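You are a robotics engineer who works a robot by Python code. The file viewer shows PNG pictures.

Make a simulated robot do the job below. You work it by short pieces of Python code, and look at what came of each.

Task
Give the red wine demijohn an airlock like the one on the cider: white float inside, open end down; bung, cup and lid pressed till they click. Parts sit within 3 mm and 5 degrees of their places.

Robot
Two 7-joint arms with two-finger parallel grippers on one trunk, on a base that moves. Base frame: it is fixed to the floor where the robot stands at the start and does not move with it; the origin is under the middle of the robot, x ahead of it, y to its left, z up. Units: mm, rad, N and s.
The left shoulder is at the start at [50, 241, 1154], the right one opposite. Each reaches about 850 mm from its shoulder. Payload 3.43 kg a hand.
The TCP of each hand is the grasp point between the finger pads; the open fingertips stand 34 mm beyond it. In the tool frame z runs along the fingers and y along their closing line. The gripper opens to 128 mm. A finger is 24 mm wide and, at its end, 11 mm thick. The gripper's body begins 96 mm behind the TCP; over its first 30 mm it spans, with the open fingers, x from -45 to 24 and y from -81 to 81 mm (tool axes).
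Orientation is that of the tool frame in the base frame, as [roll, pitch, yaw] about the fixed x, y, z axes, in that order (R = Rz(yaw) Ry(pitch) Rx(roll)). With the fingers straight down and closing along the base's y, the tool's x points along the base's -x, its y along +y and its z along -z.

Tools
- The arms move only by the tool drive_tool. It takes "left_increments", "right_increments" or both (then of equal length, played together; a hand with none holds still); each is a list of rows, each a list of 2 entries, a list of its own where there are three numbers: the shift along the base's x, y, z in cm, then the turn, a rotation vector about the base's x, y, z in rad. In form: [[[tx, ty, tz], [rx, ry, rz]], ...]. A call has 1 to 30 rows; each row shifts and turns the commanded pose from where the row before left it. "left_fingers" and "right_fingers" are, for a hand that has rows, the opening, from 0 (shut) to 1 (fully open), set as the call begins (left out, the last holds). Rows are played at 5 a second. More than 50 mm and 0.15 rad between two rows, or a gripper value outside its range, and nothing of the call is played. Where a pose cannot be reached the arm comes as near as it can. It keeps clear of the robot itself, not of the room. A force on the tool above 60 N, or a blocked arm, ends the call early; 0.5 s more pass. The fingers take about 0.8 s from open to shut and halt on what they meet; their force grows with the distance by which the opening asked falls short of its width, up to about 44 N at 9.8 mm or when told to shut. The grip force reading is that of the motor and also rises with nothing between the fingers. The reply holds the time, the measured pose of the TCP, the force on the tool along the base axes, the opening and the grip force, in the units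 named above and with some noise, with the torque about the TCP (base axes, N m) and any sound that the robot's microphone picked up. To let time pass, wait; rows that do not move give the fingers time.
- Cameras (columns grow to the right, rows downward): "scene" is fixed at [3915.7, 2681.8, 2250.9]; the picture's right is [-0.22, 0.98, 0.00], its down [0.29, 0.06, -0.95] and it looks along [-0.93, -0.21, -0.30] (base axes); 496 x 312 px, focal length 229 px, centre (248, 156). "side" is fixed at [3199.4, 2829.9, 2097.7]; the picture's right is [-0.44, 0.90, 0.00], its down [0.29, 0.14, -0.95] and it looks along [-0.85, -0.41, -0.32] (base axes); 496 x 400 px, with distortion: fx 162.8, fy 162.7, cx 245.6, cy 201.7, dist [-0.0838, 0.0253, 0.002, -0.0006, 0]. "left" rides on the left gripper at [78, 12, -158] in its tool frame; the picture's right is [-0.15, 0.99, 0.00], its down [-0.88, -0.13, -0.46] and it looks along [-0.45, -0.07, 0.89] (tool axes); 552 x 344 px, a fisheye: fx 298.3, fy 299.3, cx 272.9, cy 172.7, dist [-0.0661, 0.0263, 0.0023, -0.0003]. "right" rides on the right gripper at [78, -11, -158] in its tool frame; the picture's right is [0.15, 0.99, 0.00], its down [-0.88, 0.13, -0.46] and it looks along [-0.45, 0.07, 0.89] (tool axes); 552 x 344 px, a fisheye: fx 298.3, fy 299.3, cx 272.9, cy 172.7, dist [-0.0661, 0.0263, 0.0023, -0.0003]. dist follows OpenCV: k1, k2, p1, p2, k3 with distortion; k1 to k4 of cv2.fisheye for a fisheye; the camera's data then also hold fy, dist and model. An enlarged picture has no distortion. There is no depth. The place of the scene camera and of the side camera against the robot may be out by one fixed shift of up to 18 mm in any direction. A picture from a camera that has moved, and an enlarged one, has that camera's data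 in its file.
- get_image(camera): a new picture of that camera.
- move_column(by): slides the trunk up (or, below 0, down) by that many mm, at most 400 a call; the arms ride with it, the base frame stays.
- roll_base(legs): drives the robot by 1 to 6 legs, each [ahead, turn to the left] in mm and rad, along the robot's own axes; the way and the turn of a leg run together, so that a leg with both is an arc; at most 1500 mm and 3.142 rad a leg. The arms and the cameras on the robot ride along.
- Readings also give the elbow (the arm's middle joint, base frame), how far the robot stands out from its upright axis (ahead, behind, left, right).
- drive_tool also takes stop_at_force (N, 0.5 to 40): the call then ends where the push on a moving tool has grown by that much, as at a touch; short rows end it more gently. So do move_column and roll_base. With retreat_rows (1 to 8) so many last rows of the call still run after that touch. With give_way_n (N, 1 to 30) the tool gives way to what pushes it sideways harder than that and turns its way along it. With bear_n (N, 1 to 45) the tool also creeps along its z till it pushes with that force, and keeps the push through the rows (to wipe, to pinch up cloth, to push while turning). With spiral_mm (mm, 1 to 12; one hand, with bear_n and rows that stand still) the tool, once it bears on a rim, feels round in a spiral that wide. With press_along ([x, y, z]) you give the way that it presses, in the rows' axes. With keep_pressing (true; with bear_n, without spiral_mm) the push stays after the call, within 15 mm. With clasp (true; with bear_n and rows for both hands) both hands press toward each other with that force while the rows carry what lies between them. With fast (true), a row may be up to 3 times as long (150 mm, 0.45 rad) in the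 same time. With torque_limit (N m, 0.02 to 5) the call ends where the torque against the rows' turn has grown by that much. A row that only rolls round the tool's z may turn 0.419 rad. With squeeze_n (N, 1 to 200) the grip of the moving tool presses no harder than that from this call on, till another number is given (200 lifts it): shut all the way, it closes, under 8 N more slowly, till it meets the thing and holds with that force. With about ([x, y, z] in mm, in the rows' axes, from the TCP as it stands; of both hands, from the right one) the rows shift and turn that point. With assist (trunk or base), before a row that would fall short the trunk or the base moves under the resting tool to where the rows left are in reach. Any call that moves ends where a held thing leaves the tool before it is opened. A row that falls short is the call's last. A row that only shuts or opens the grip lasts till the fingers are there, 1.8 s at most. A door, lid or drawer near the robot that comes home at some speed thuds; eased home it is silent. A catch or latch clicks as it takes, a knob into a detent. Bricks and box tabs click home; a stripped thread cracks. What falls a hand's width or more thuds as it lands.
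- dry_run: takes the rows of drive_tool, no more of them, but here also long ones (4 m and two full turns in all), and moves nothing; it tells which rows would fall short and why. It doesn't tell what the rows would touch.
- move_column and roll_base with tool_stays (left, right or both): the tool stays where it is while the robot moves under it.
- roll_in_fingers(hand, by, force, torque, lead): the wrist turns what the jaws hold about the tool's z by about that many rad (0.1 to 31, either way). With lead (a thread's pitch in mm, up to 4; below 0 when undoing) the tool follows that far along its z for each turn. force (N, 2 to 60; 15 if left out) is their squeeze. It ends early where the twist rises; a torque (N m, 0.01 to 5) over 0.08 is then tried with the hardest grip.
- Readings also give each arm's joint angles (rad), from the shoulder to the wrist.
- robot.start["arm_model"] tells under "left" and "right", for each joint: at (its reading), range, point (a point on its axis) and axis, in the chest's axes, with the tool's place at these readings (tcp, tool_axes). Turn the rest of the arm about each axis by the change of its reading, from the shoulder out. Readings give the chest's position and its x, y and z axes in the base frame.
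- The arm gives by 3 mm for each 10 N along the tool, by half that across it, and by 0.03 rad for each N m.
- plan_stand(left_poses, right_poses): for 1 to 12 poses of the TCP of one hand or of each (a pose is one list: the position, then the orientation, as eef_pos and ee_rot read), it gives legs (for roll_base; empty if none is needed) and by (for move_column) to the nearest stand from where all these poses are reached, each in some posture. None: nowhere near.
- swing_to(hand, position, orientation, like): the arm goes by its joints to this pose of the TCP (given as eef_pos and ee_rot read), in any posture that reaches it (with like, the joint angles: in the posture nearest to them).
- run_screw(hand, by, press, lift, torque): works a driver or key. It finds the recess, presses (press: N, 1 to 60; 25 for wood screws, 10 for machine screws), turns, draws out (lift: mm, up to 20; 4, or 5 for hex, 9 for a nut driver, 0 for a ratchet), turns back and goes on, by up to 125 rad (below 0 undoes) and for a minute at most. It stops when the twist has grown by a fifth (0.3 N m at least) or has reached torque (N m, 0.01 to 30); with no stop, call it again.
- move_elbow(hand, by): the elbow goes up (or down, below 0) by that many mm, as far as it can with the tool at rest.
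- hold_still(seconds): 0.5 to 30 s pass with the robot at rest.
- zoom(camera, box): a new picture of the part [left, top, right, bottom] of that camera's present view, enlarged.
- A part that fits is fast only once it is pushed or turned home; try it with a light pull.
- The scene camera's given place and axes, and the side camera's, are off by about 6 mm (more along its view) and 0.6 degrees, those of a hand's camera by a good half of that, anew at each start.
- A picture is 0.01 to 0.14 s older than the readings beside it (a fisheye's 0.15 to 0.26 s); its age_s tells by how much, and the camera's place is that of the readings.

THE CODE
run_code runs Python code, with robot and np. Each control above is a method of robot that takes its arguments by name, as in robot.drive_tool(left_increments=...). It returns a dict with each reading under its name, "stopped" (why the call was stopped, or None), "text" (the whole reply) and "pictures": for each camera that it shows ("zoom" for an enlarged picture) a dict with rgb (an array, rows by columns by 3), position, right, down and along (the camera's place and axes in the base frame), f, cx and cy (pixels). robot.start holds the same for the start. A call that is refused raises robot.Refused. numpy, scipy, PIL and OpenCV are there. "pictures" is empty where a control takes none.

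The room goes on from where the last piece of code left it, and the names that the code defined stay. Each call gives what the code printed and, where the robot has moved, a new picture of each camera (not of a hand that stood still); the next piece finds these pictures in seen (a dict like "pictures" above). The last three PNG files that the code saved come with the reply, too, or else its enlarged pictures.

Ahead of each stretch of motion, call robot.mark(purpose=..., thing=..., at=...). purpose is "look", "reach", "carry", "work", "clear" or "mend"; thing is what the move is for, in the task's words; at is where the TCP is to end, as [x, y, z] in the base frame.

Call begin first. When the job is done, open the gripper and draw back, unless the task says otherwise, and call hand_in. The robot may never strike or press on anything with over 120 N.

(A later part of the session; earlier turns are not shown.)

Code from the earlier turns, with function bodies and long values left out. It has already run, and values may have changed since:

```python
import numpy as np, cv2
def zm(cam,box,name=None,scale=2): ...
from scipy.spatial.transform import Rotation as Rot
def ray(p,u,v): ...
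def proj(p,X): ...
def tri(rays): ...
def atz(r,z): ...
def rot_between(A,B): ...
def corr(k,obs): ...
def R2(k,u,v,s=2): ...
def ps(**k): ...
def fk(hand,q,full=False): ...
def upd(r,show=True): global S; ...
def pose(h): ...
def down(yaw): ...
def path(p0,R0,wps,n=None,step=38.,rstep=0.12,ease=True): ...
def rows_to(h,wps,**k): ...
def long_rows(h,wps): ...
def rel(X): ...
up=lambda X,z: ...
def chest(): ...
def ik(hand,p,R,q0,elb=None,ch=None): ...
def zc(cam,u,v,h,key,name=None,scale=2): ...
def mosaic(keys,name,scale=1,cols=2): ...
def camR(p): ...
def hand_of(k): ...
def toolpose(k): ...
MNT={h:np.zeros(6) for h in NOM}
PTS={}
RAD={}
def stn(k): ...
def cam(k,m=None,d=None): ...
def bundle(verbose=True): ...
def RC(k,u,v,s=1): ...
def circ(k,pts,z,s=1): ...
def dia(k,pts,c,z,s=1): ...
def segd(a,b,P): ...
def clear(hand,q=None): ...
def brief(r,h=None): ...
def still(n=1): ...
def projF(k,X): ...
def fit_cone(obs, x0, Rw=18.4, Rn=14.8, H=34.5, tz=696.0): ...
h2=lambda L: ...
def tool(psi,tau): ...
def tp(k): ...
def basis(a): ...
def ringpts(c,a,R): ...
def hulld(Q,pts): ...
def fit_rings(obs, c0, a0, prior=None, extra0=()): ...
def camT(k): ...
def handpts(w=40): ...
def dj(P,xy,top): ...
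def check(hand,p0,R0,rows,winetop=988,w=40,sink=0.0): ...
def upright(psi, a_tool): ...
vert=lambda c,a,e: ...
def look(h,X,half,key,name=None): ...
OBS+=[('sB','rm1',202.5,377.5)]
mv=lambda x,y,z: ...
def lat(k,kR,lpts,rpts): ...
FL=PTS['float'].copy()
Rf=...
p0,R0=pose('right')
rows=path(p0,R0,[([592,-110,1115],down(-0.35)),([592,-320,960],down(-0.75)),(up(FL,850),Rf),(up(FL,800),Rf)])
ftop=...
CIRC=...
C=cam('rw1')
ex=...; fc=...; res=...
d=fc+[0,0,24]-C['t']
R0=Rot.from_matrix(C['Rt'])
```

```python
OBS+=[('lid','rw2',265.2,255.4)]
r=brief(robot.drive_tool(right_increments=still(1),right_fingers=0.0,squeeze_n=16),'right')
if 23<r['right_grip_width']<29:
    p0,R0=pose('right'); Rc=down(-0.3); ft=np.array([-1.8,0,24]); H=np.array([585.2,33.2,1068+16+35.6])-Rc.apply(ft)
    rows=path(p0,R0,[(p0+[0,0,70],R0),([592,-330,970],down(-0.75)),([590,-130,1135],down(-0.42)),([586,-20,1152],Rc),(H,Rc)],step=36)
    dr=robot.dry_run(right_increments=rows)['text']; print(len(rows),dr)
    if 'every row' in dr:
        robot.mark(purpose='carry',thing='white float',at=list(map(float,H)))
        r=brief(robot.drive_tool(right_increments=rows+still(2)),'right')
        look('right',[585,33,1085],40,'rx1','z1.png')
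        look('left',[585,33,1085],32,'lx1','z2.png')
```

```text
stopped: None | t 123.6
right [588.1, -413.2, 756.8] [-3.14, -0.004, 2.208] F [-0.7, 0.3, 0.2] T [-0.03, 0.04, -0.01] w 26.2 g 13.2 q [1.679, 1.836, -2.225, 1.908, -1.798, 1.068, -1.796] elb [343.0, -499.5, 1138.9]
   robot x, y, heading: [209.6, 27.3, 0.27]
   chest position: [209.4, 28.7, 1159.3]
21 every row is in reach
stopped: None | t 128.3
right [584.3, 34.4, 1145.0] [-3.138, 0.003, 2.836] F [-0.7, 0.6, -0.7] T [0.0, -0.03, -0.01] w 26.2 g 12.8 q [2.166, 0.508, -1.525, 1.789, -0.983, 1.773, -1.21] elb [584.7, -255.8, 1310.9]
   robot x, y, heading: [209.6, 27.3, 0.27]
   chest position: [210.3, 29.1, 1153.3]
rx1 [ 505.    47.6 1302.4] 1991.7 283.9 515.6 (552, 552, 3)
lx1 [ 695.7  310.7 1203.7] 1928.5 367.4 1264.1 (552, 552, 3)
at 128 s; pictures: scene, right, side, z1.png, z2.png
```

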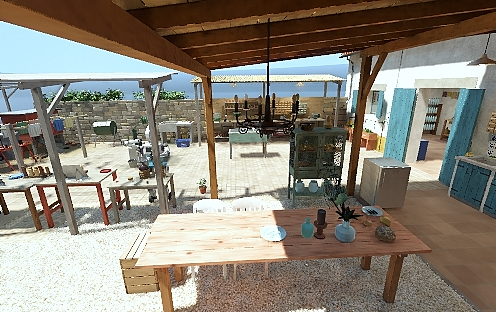

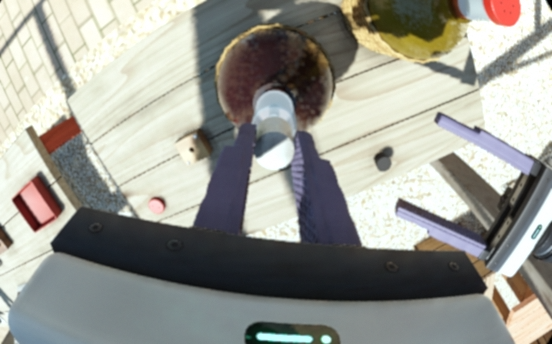

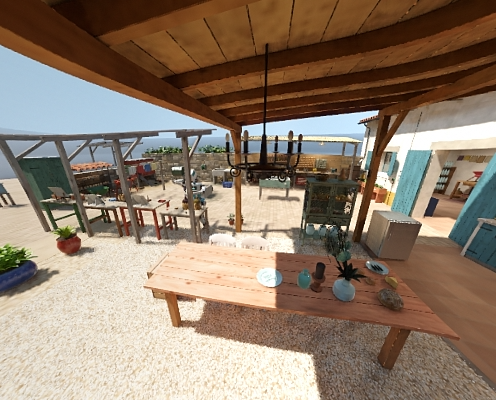

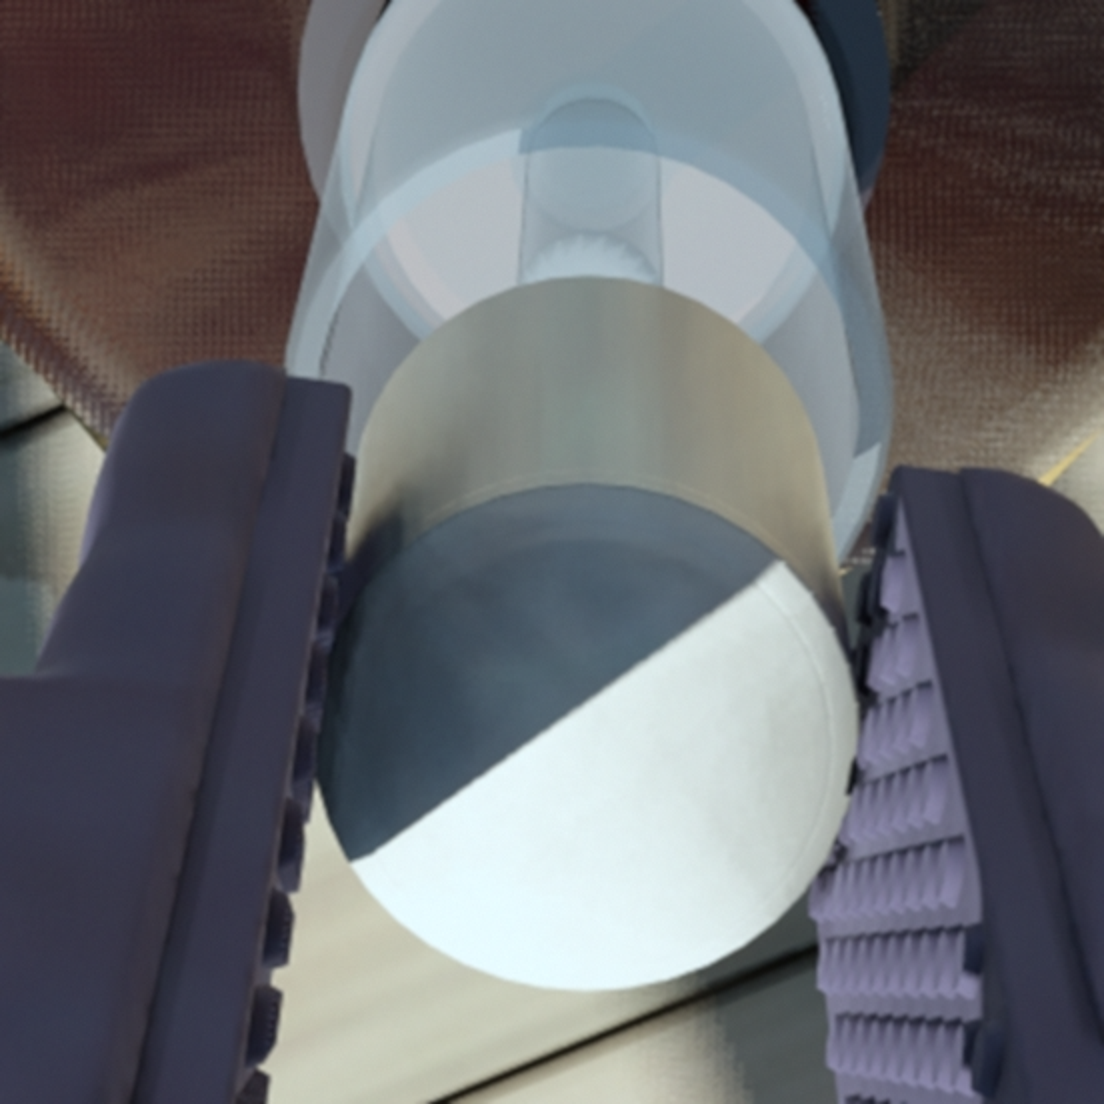

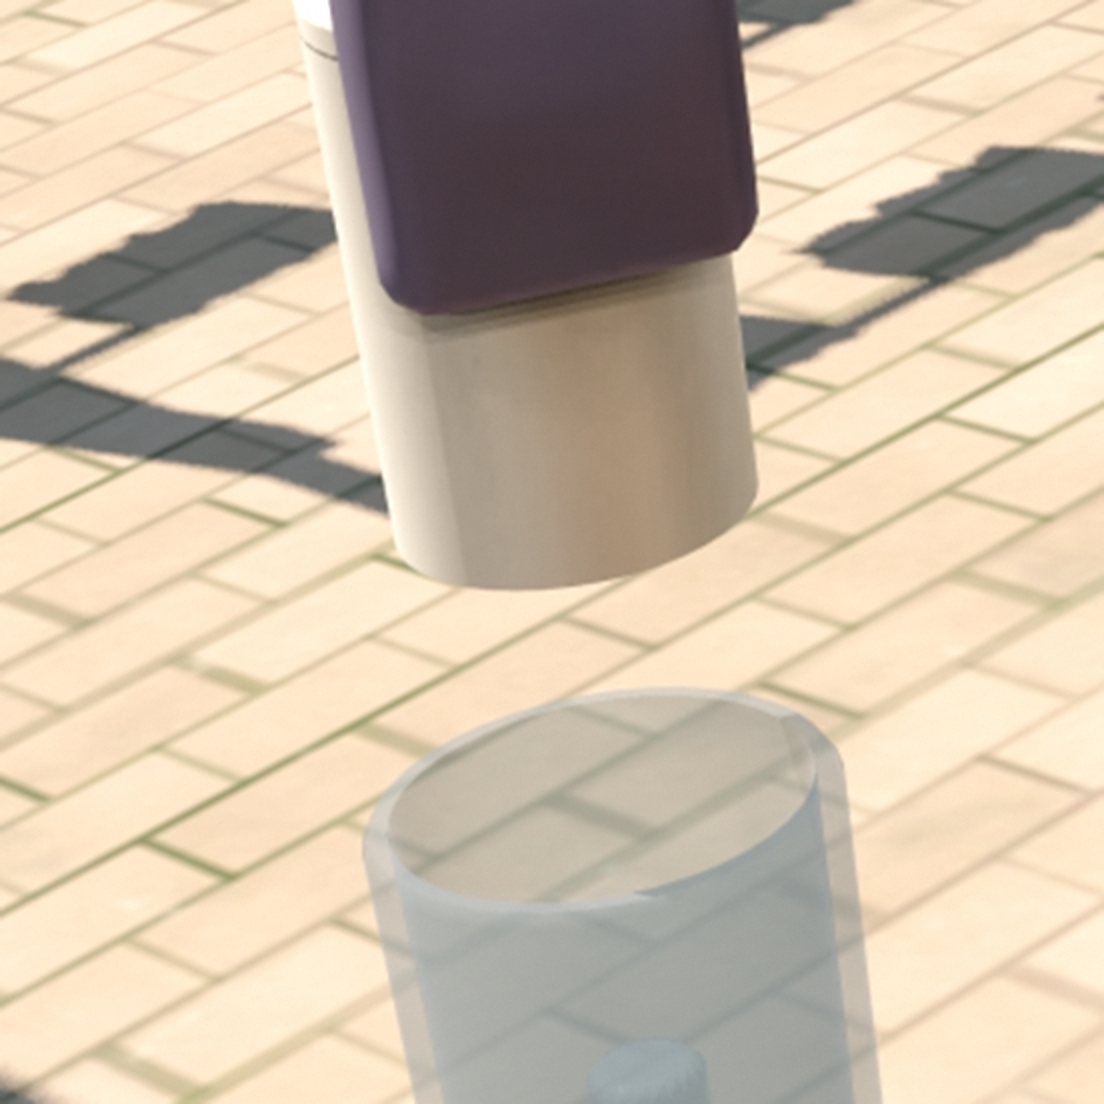

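```python
rim,e1=tri([RC('lx1',603,801,2),RC('rx1',588,412,2)])
fb,e2=tri([RC('lx1',577,514,2),RC('rx1',590,499,2)])
C=cam('rx1'); tipz=(C['t']+C['Rt']@[0,0,34])[2]
print(rim,fb-rim,e1,e2,'tips over rim',tipz-rim[2]); d=rim-fb; dz=-(r['right_eef_pos'][2]-1105.5)
print(dz)
r=brief(robot.drive_tool(right_increments=[mv(d[0]*.5,d[1]*.5,dz*.1),mv(d[0]*.5,d[1]*.5,dz*.18)]+[mv(0,0,dz*f) for f in(.18,.18,.17,.13,.06)]+still(2)),'right')
look('left',[585,33,1050],42,'lx2','z2.png')
```

```text
[ 584.84   33.71 1067.6 ] [-1.57  0.4  20.99] [0.5, 0.5] [0.6, 0.6] tips over rim 42.942699550797215
-39.5
stopped: None | t 130.2
right [583.4, 33.2, 1104.5] [-3.139, 0.004, 2.843] F [-0.2, -0.6, -0.1] T [0.0, 0.01, -0.02] w 26.2 g 13.3 q [2.117, 0.538, -1.574, 1.885, -1.04, 1.688, -1.196] elb [589.2, -264.8, 1297.1]
   robot x, y, heading: [209.6, 27.3, 0.27]
   chest position: [210.3, 29.2, 1153.3]
lx2 [ 695.7  310.9 1203.6] 1615.6 320.6 923.2 (552, 552, 3)
at 130 s; pictures: scene, right, side, z2.png
```

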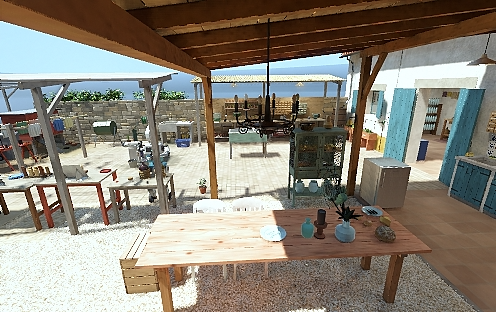

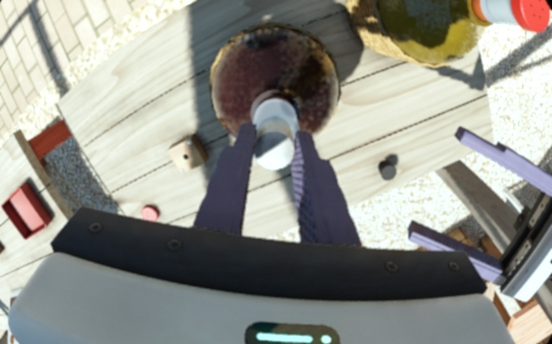

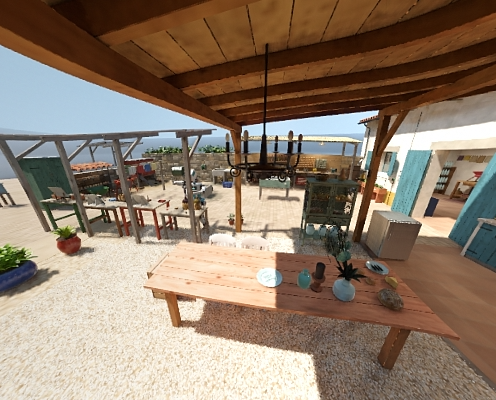

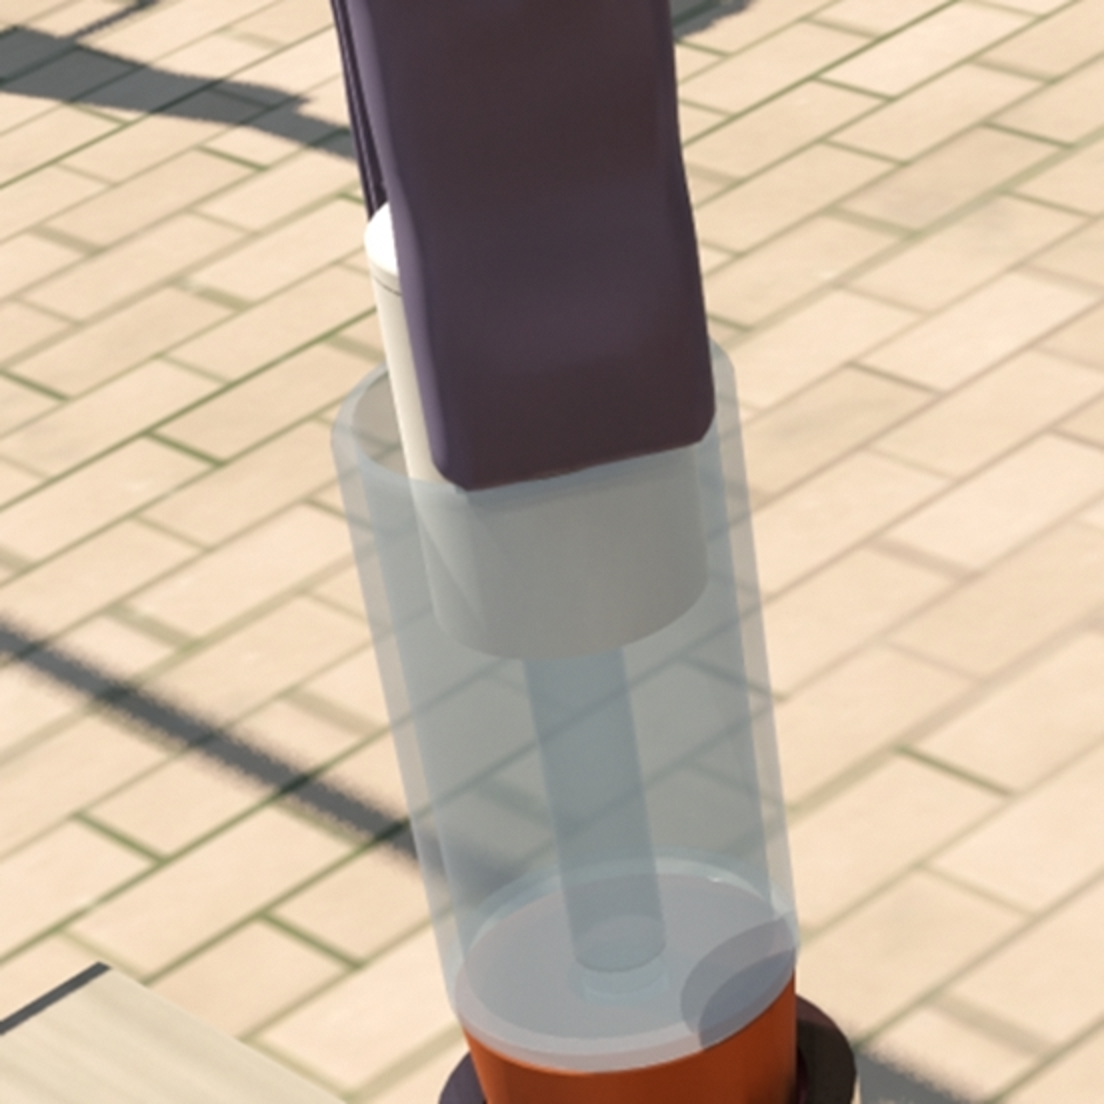

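```python
r=brief(robot.drive_tool(right_increments=[mv(.8,-.3,-1)]+still(1)),'right')
robot.mark(purpose='clear',thing='white float',at=[584,33,1130])
r=brief(robot.drive_tool(right_increments=still(4)+[mv(0,0,9),mv(0,-2,17)]+still(1),right_fingers=0.55),'right')
look('left',[585,33,1035],42,'lx3','z2.png')
look('right',[585,33,1040],36,'rx3','z1.png')
```

```text
stopped: None | t 130.7
right [584.8, 34.2, 1103.0] [-3.139, 0.004, 2.843] F [0.4, -0.2, 0.1] T [0.03, 0.01, 0.01] w 26.2 g 12.8 q [2.114, 0.536, -1.576, 1.881, -1.042, 1.686, -1.197] elb [591.4, -264.3, 1293.8]
   robot x, y, heading: [209.6, 27.3, 0.27]
   chest position: [210.3, 29.3, 1153.3]
stopped: None | t 133.2
right [587.3, 30.0, 1128.9] [-3.139, 0.004, 2.843] F [-0.5, 0.1, 0.3] T [0.03, 0.0, 0.01] w 69.7 g 0.1 q [2.145, 0.534, -1.545, 1.834, -1.007, 1.742, -1.216] elb [586.2, -261.4, 1304.4]
   robot x, y, heading: [209.6, 27.3, 0.27]
   chest position: [210.3, 29.3, 1153.3]
lx3 [ 695.6  311.  1203.5] 1673.5 310.0 870.4 (552, 552, 3)
rx3 [ 507.1   41.8 1285.5] 2059.2 246.3 632.3 (552, 552, 3)
at 133 s; pictures: scene, right, side, z2.png, z1.png
```

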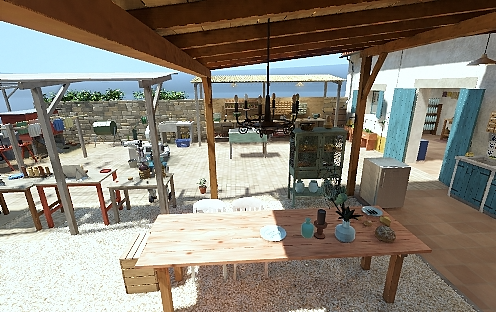

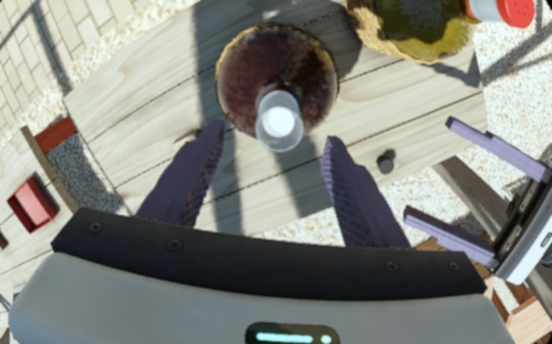

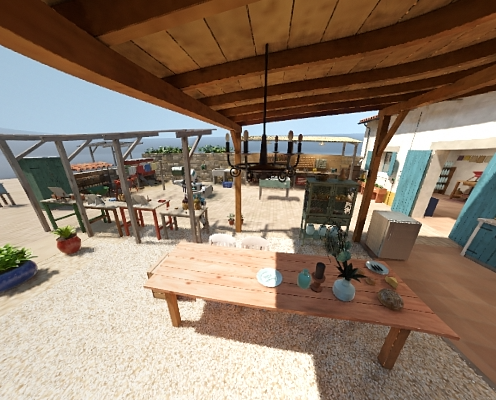

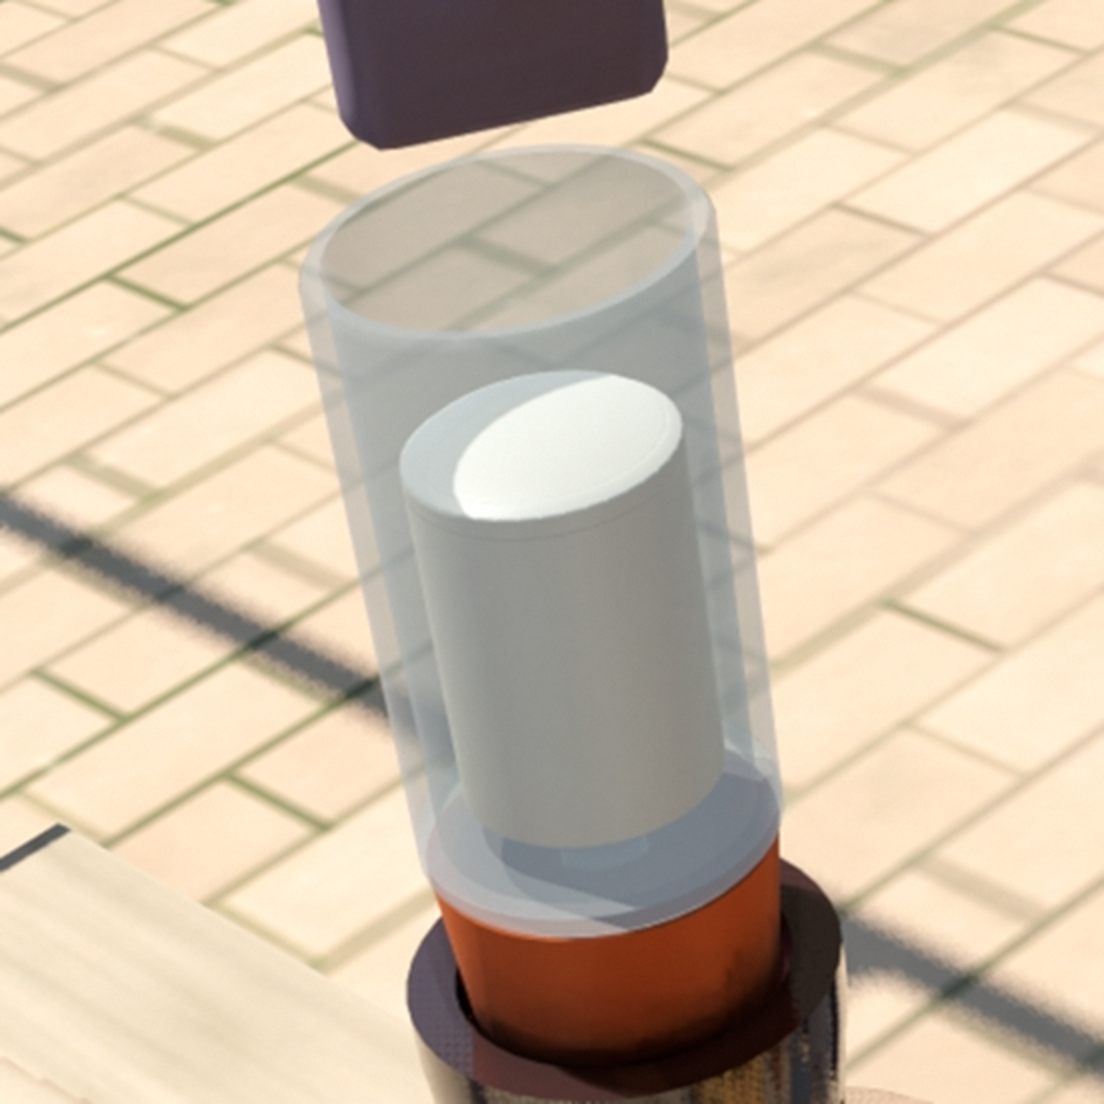

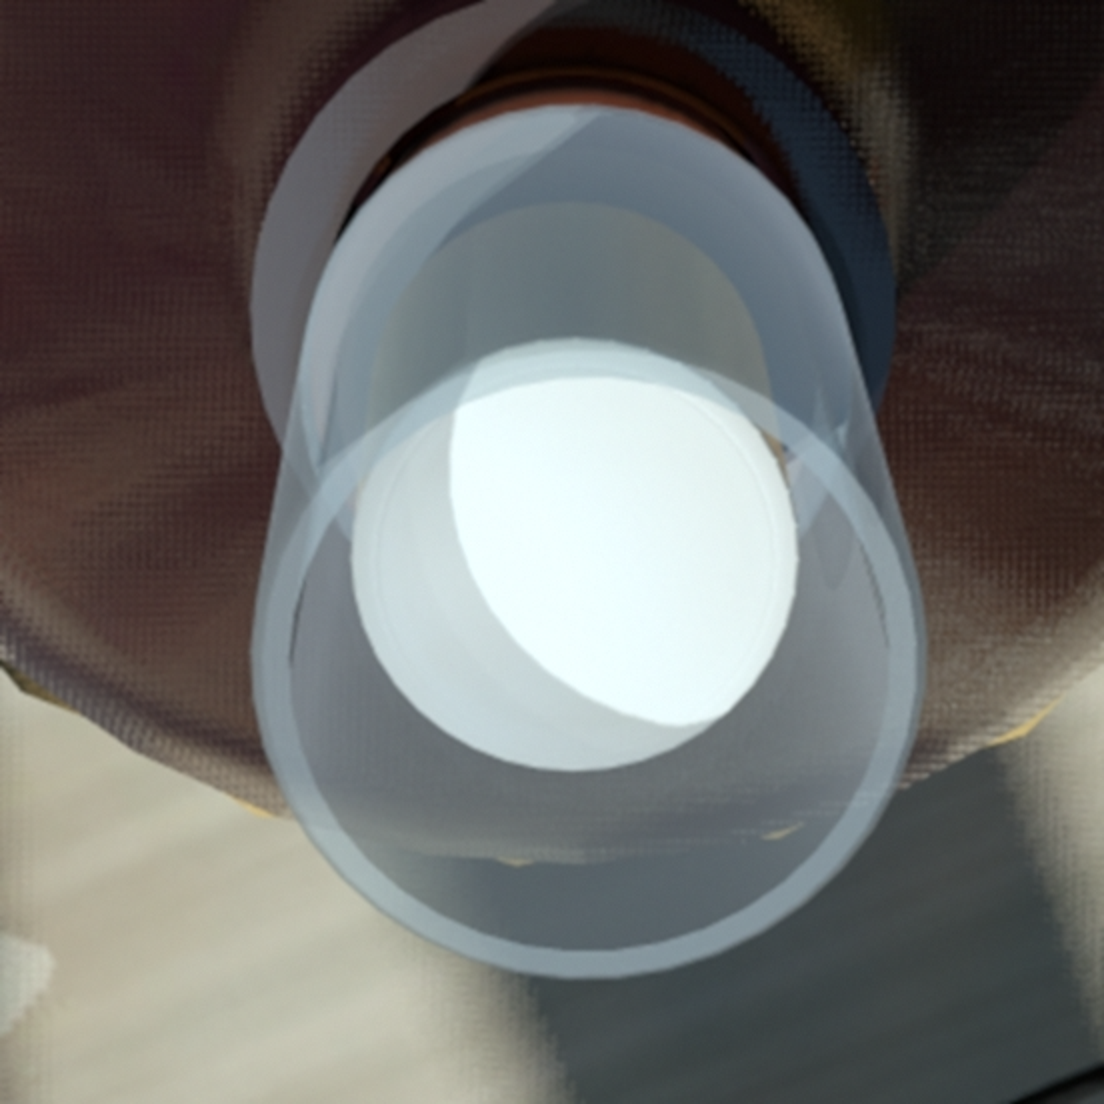

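```python
bundle(False); LD=PTS['lid'].copy(); print(LD,PTS['g2'])
Rd=down(-0.6); p0,R0=pose('right')
rows=path(p0,R0,[([650,-65,1105],down(-0.36)),([790,-245,930],down(-0.52)),(up(LD,830),Rd),(up(LD,778),Rd)])
dr=robot.dry_run(right_increments=rows+[mv(0,0,-44)])['text']; print(len(rows),dr)
if 'every row' in dr:
    robot.mark(purpose='reach',thing='lid',at=[860,-319,736])
    r=brief(robot.drive_tool(right_increments=rows+still(2),right_fingers=0.58),'right')
    look('right',LD,40,'ry1','z1.png')
```

```text
[ 859.58 -318.41  714.02] [ 831.23 -337.08  699.63]
18 every row is in reach
stopped: None | t 137.3
right [858.2, -316.8, 778.0] [3.136, -0.003, 2.538] F [-0.4, -0.6, 0.3] T [0.0, 0.02, 0.0] w 74.7 g 0.1 q [1.417, 0.925, -1.833, 0.908, -1.396, 1.21, -2.304] elb [579.2, -363.5, 1115.8]
   robot x, y, heading: [209.6, 27.3, 0.27]
   chest position: [210.6, 28.5, 1152.0]
ry1 [ 785.9 -282.4  934.7] 1991.7 283.9 515.6 (552, 552, 3)
at 137 s; pictures: scene, right, side, z1.png
```

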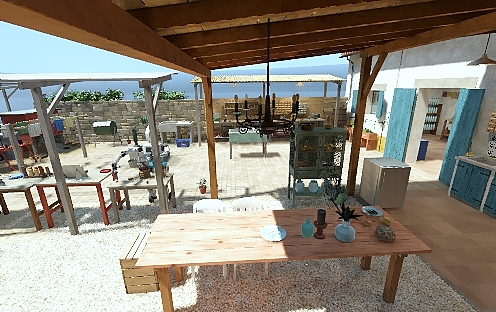

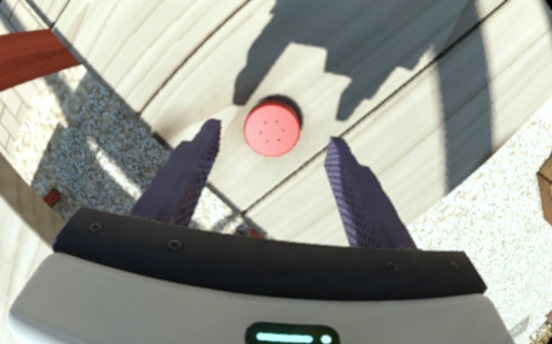

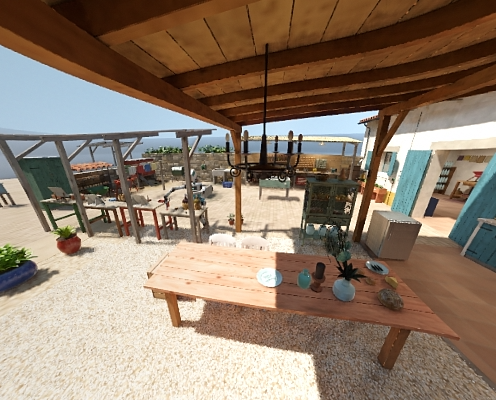

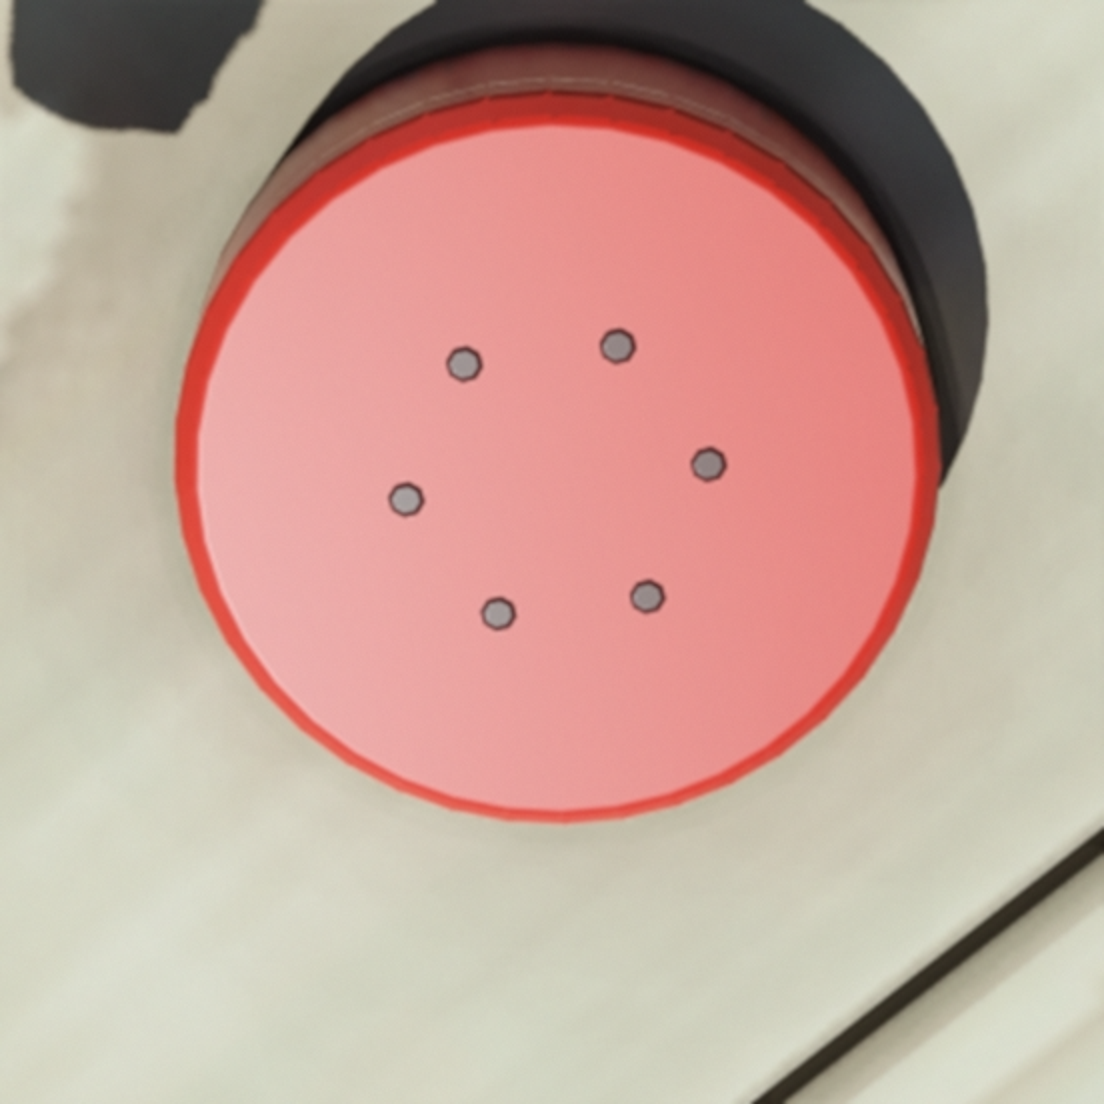

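```python
hy=h2([(464,364),(617.5,346),(708.5,464),(647,596.5),(498,614),(406,499)])
CIRC+=[('lid','lh','ry1',hy),('lid','lh','rw2',h2([(471.5,467.5),(574.5,434),(632.5,479),(587.5,554),(486,587),(428,544)])),('lid','lh','rc3',[(265,265),(298.5,272.5),(310.5,301.5),(289.5,323),(256.5,315.5),(244,286.5)])]
RAD['lh']=9; bundle(False); print(PTS['lid'],PTS['g2'],RAD['lh']*2,MNT['right'][:3])
C=cam('ry1'); LD=PTS['lid'].copy()
print('outer',circ('ry1',h2([(175,455),(555,92),(941,450),(558,824),(290,720),(825,718)]),LD[2]-1.3))
lt=C['Rt'].T@(LD-C['t']); print('in tool',lt, 'skirt',[dia('ry1',h2([(560,42)]),LD,LD[2]-h_) for h_ in(12,13,14,15)])
d=LD+[0,0,24.5]-C['t']; R0=Rot.from_matrix(C['Rt'])
r=brief(robot.drive_tool(right_increments=path(np.zeros(3),R0,[([d[0],d[1],d[2]*.6],Rd),(d,Rd)],n=6)+still(2)),'right')
zc('right',275,150,48,'ry2','z1.png'); print(2*proj(camT('ry2'),[[0,0,24.5]]))
```

```text
[ 858.05 -318.18  714.58] [ 829.88 -336.77  700.17] 17.95498635771355 [-2.79  0.07 -2.47]
outer (array([ 857.88, -318.12]), 45.05, 0.04)
in tool [-1.67 -1.59 62.42] skirt [array([46.09]), array([45.63]), array([45.17]), array([44.72])]
stopped: None | t 139.0
right [859.3, -318.9, 740.3] [-3.14, 0.004, 2.537] F [0.1, -0.5, -0.3] T [0.0, 0.0, -0.03] w 74.7 g 0.0 q [1.328, 0.867, -1.822, 0.808, -1.379, 1.147, -2.347] elb [583.4, -352.0, 1097.9]
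   robot x, y, heading: [209.6, 27.3, 0.27]
   chest position: [210.6, 28.5, 1152.0]
ry2 [ 786.7 -284.7  898.6] 1657.5 263.4 407.2 (552, 552, 3)
[[544.16 545.86]]
at 139 s; pictures: scene, right, side, z1.png
```

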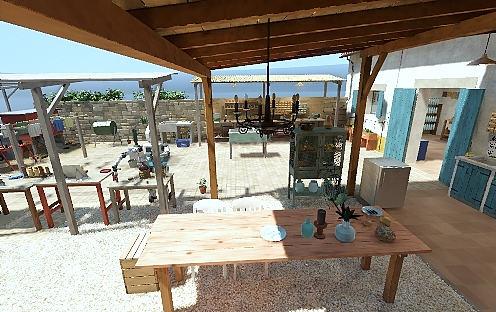

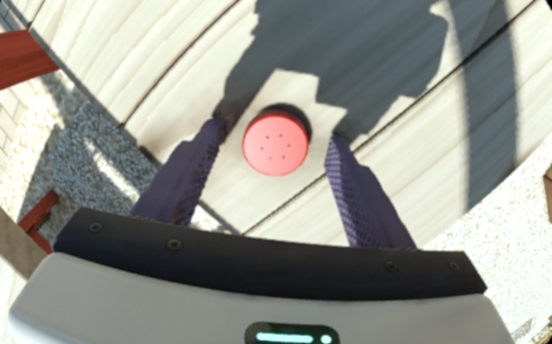

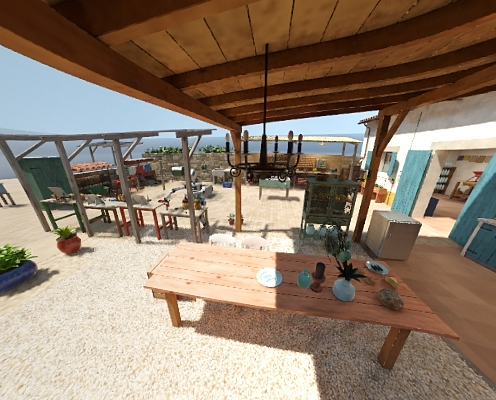

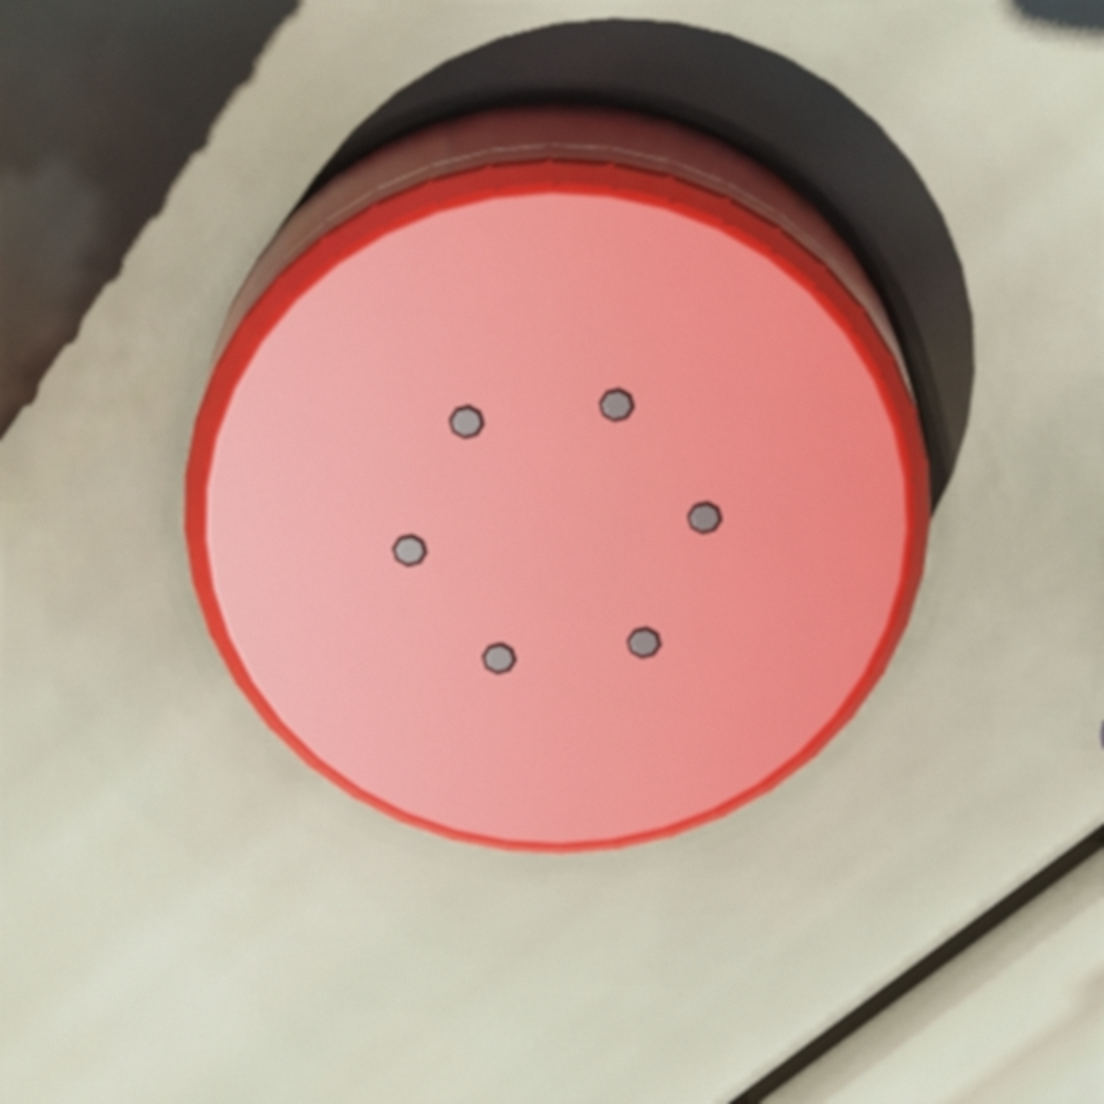

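```python
r=brief(robot.drive_tool(right_increments=still(1),right_fingers=0.0,squeeze_n=20),'right')
if 41<r['right_grip_width']<47:
    p0,R0=pose('right'); Rc=down(-0.3); H=np.array([585.2,33.2,1068+13+14])-Rc.apply([0.8,0,25])
    rows=path(p0,R0,[(p0+[-2,2,70],R0),([780,-230,960],down(-0.52)),([665,-85,1115],down(-0.38)),([605,5,1131],Rc),(H,Rc)],step=36)
    dr=robot.dry_run(right_increments=rows)['text']; print(len(rows),dr)
    if 'every row' in dr:
        robot.mark(purpose='carry',thing='lid',at=list(map(float,H)))
        r=brief(robot.drive_tool(right_increments=rows+still(2)),'right')
        look('right',[585,33,1082],48,'rz1','z1.png')
        look('left',[585,33,1075],32,'lz1','z2.png')
```

```text
stopped: None | t 141.2
right [859.3, -319.0, 740.4] [-3.139, 0.003, 2.54] F [0.2, 0.8, 1.3] T [0.02, 0.01, -0.01] w 45.0 g 16.7 q [1.328, 0.867, -1.822, 0.808, -1.379, 1.147, -2.349] elb [583.4, -352.0, 1097.9]
   robot x, y, heading: [209.6, 27.3, 0.27]
   chest position: [210.6, 28.5, 1152.0]
20 every row is in reach
stopped: None | t 145.7
right [585.7, 32.4, 1119.8] [-3.14, -0.002, 2.843] F [0.3, 0.4, 0.2] T [0.05, 0.01, -0.03] w 45.0 g 16.8 q [2.136, 0.532, -1.566, 1.85, -1.018, 1.71, -1.213] elb [590.1, -263.8, 1303.3]
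   robot x, y, heading: [209.6, 27.3, 0.27]
   chest position: [211.6, 27.2, 1154.5]
rz1 [ 508.7   44.3 1276.3] 1650.7 270.5 438.9 (552, 552, 3)
lz1 [ 695.7  310.8 1203.6] 1991.7 358.1 1225.1 (552, 552, 3)
at 146 s; pictures: scene, right, side, z1.png, z2.png
```

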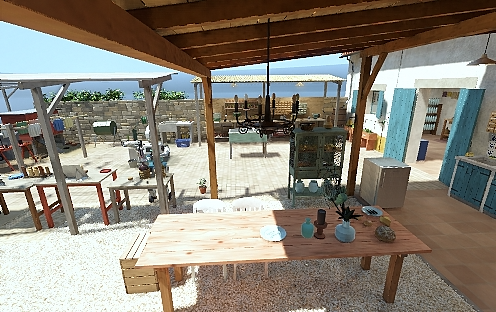

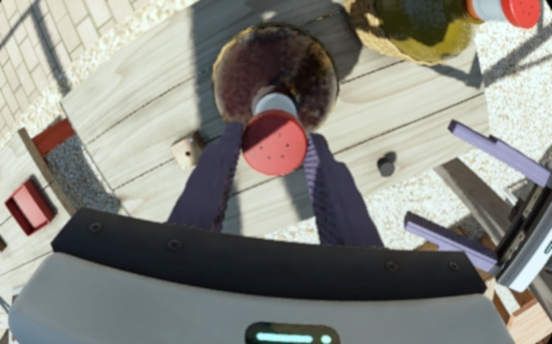

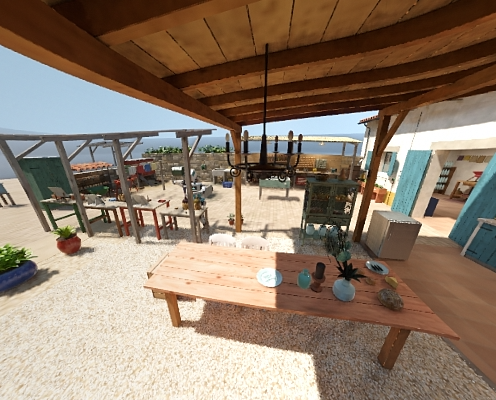

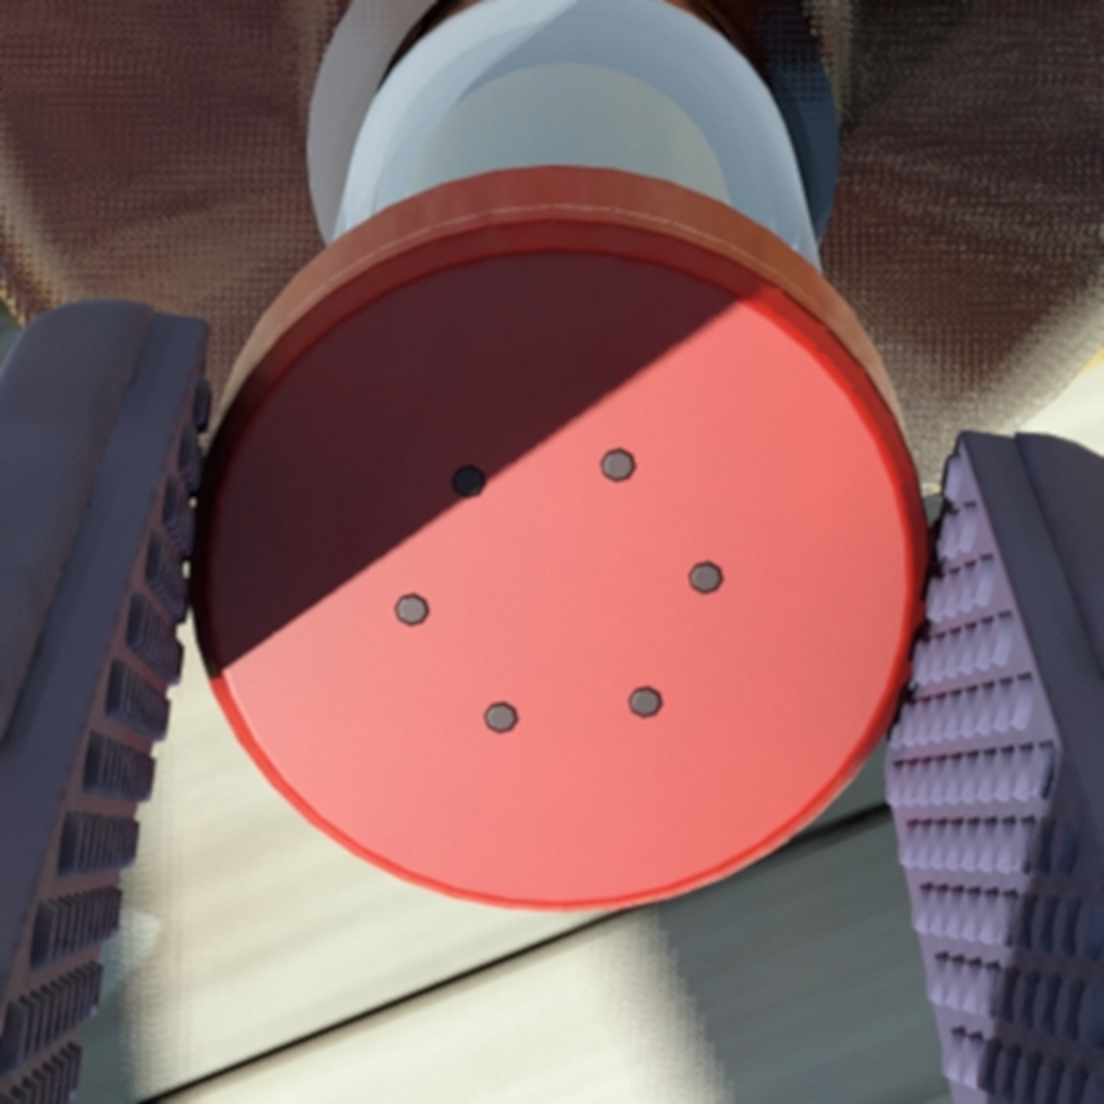

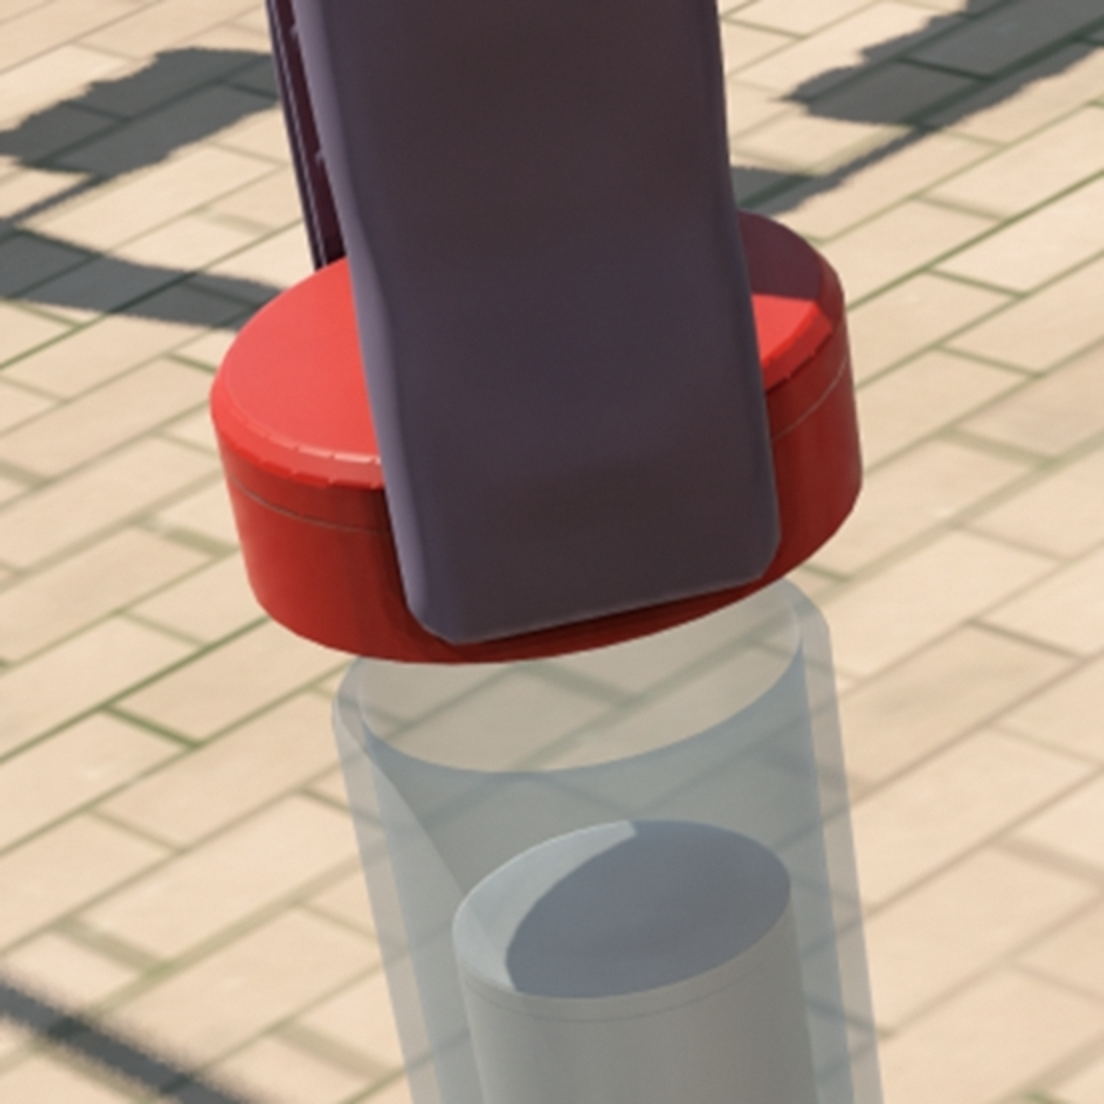

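```python
CL=cam('lz1'); CRt=cam('rz1')
def lateral(k,ref,pt,dist):
    o,db=RC(k,*ref,2); o,dt=RC(k,*pt,2); n=np.cross(db,[0,0,1]); n/=np.linalg.norm(n); return n[:2],float(dt@n)*dist
n1,s1=lateral('lz1',(581,670),(554.5,522),np.linalg.norm(CL['position']-[585,33,1080]))
n2,s2=lateral('rz1',(572,140),(558,592),np.linalg.norm(CRt['position']-[585,33,1094]))
off=np.linalg.solve(np.array([n1,n2]),[s1,s2]); print(n1,s1,n2,s2,'lid-cup',off)
rimL,_,_,res,sd=fit_rings([(CL,[(0,19)],h2([(332,710),(342,680),(358,660),(830,630),(815,600),(790,582)]))],[585,33,1067],[0,0,-1],prior=lambda c,a,e:[a[0]/.002,a[1]/.002,(c[1]-33.2)/.2]); print(rimL,res)
lb,la,ex,res,sd=fit_rings([(CL,[(0,22.6)],h2([(262,608),(330,645),(465,663),(600,643),(700,613),(800,562),(850,510)])),(CL,[(0,22.6),(-12.7,22.6)],h2([(211,410),(230,500),(245,565),(862,470),(853,370),(844,295)]))],[585,33,1080],[0,0,-1],prior=lambda c,a,e:[(c[1]-33.2-off[1])/.2]); print(lb,np.round(la,3).tolist(),res,'gap',lb-rimL)
```

```text
[-0.93  0.37] -0.17694723123525333 [-0.14 -0.99] 1.0551516164193324 lid-cup [-0.22 -1.03]
[ 584.99   33.2  1067.32] [ 0.41  0.04 -0.5  -0.19  0.33  0.11 -0.11  0.07  0.02]
[ 584.86   32.43 1078.37] [0.0, 0.013, -1.0] [ 1.09 -0.51  0.99 -0.52 -0.57  0.05  0.09  1.31  1.91  1.71  1.46  2.5   2.17  1.33] gap [-0.13 -0.77 11.06]
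at 146 s; pictures: none, as the robot has not moved
```

```python
r=brief(robot.drive_tool(right_increments=[mv(.1,.5,-2),mv(.1,.5,-4),mv(0,0,-3.5),mv(0,0,-2.5),mv(0,0,-2),mv(0,0,-2),mv(0,0,-1.5)]+still(2),stop_at_force=5),'right')
look('left',[585,33,1065],32,'lz2','z2.png')
```

```text
stopped: None | t 147.7
right [585.2, 34.3, 1101.7] [-3.14, 0.0, 2.843] F [-0.7, 0.0, 0.5] T [-0.02, 0.0, 0.02] w 45.0 g 17.0 q [2.108, 0.538, -1.58, 1.883, -1.045, 1.679, -1.199] elb [589.2, -261.2, 1296.5]
   robot x, y, heading: [209.6, 27.3, 0.27]
   chest position: [211.6, 27.3, 1154.5]
lz2 [ 695.6  311.  1203.5] 2055.7 349.6 1186.9 (552, 552, 3)
at 148 s; pictures: scene, right, side, z2.png
```

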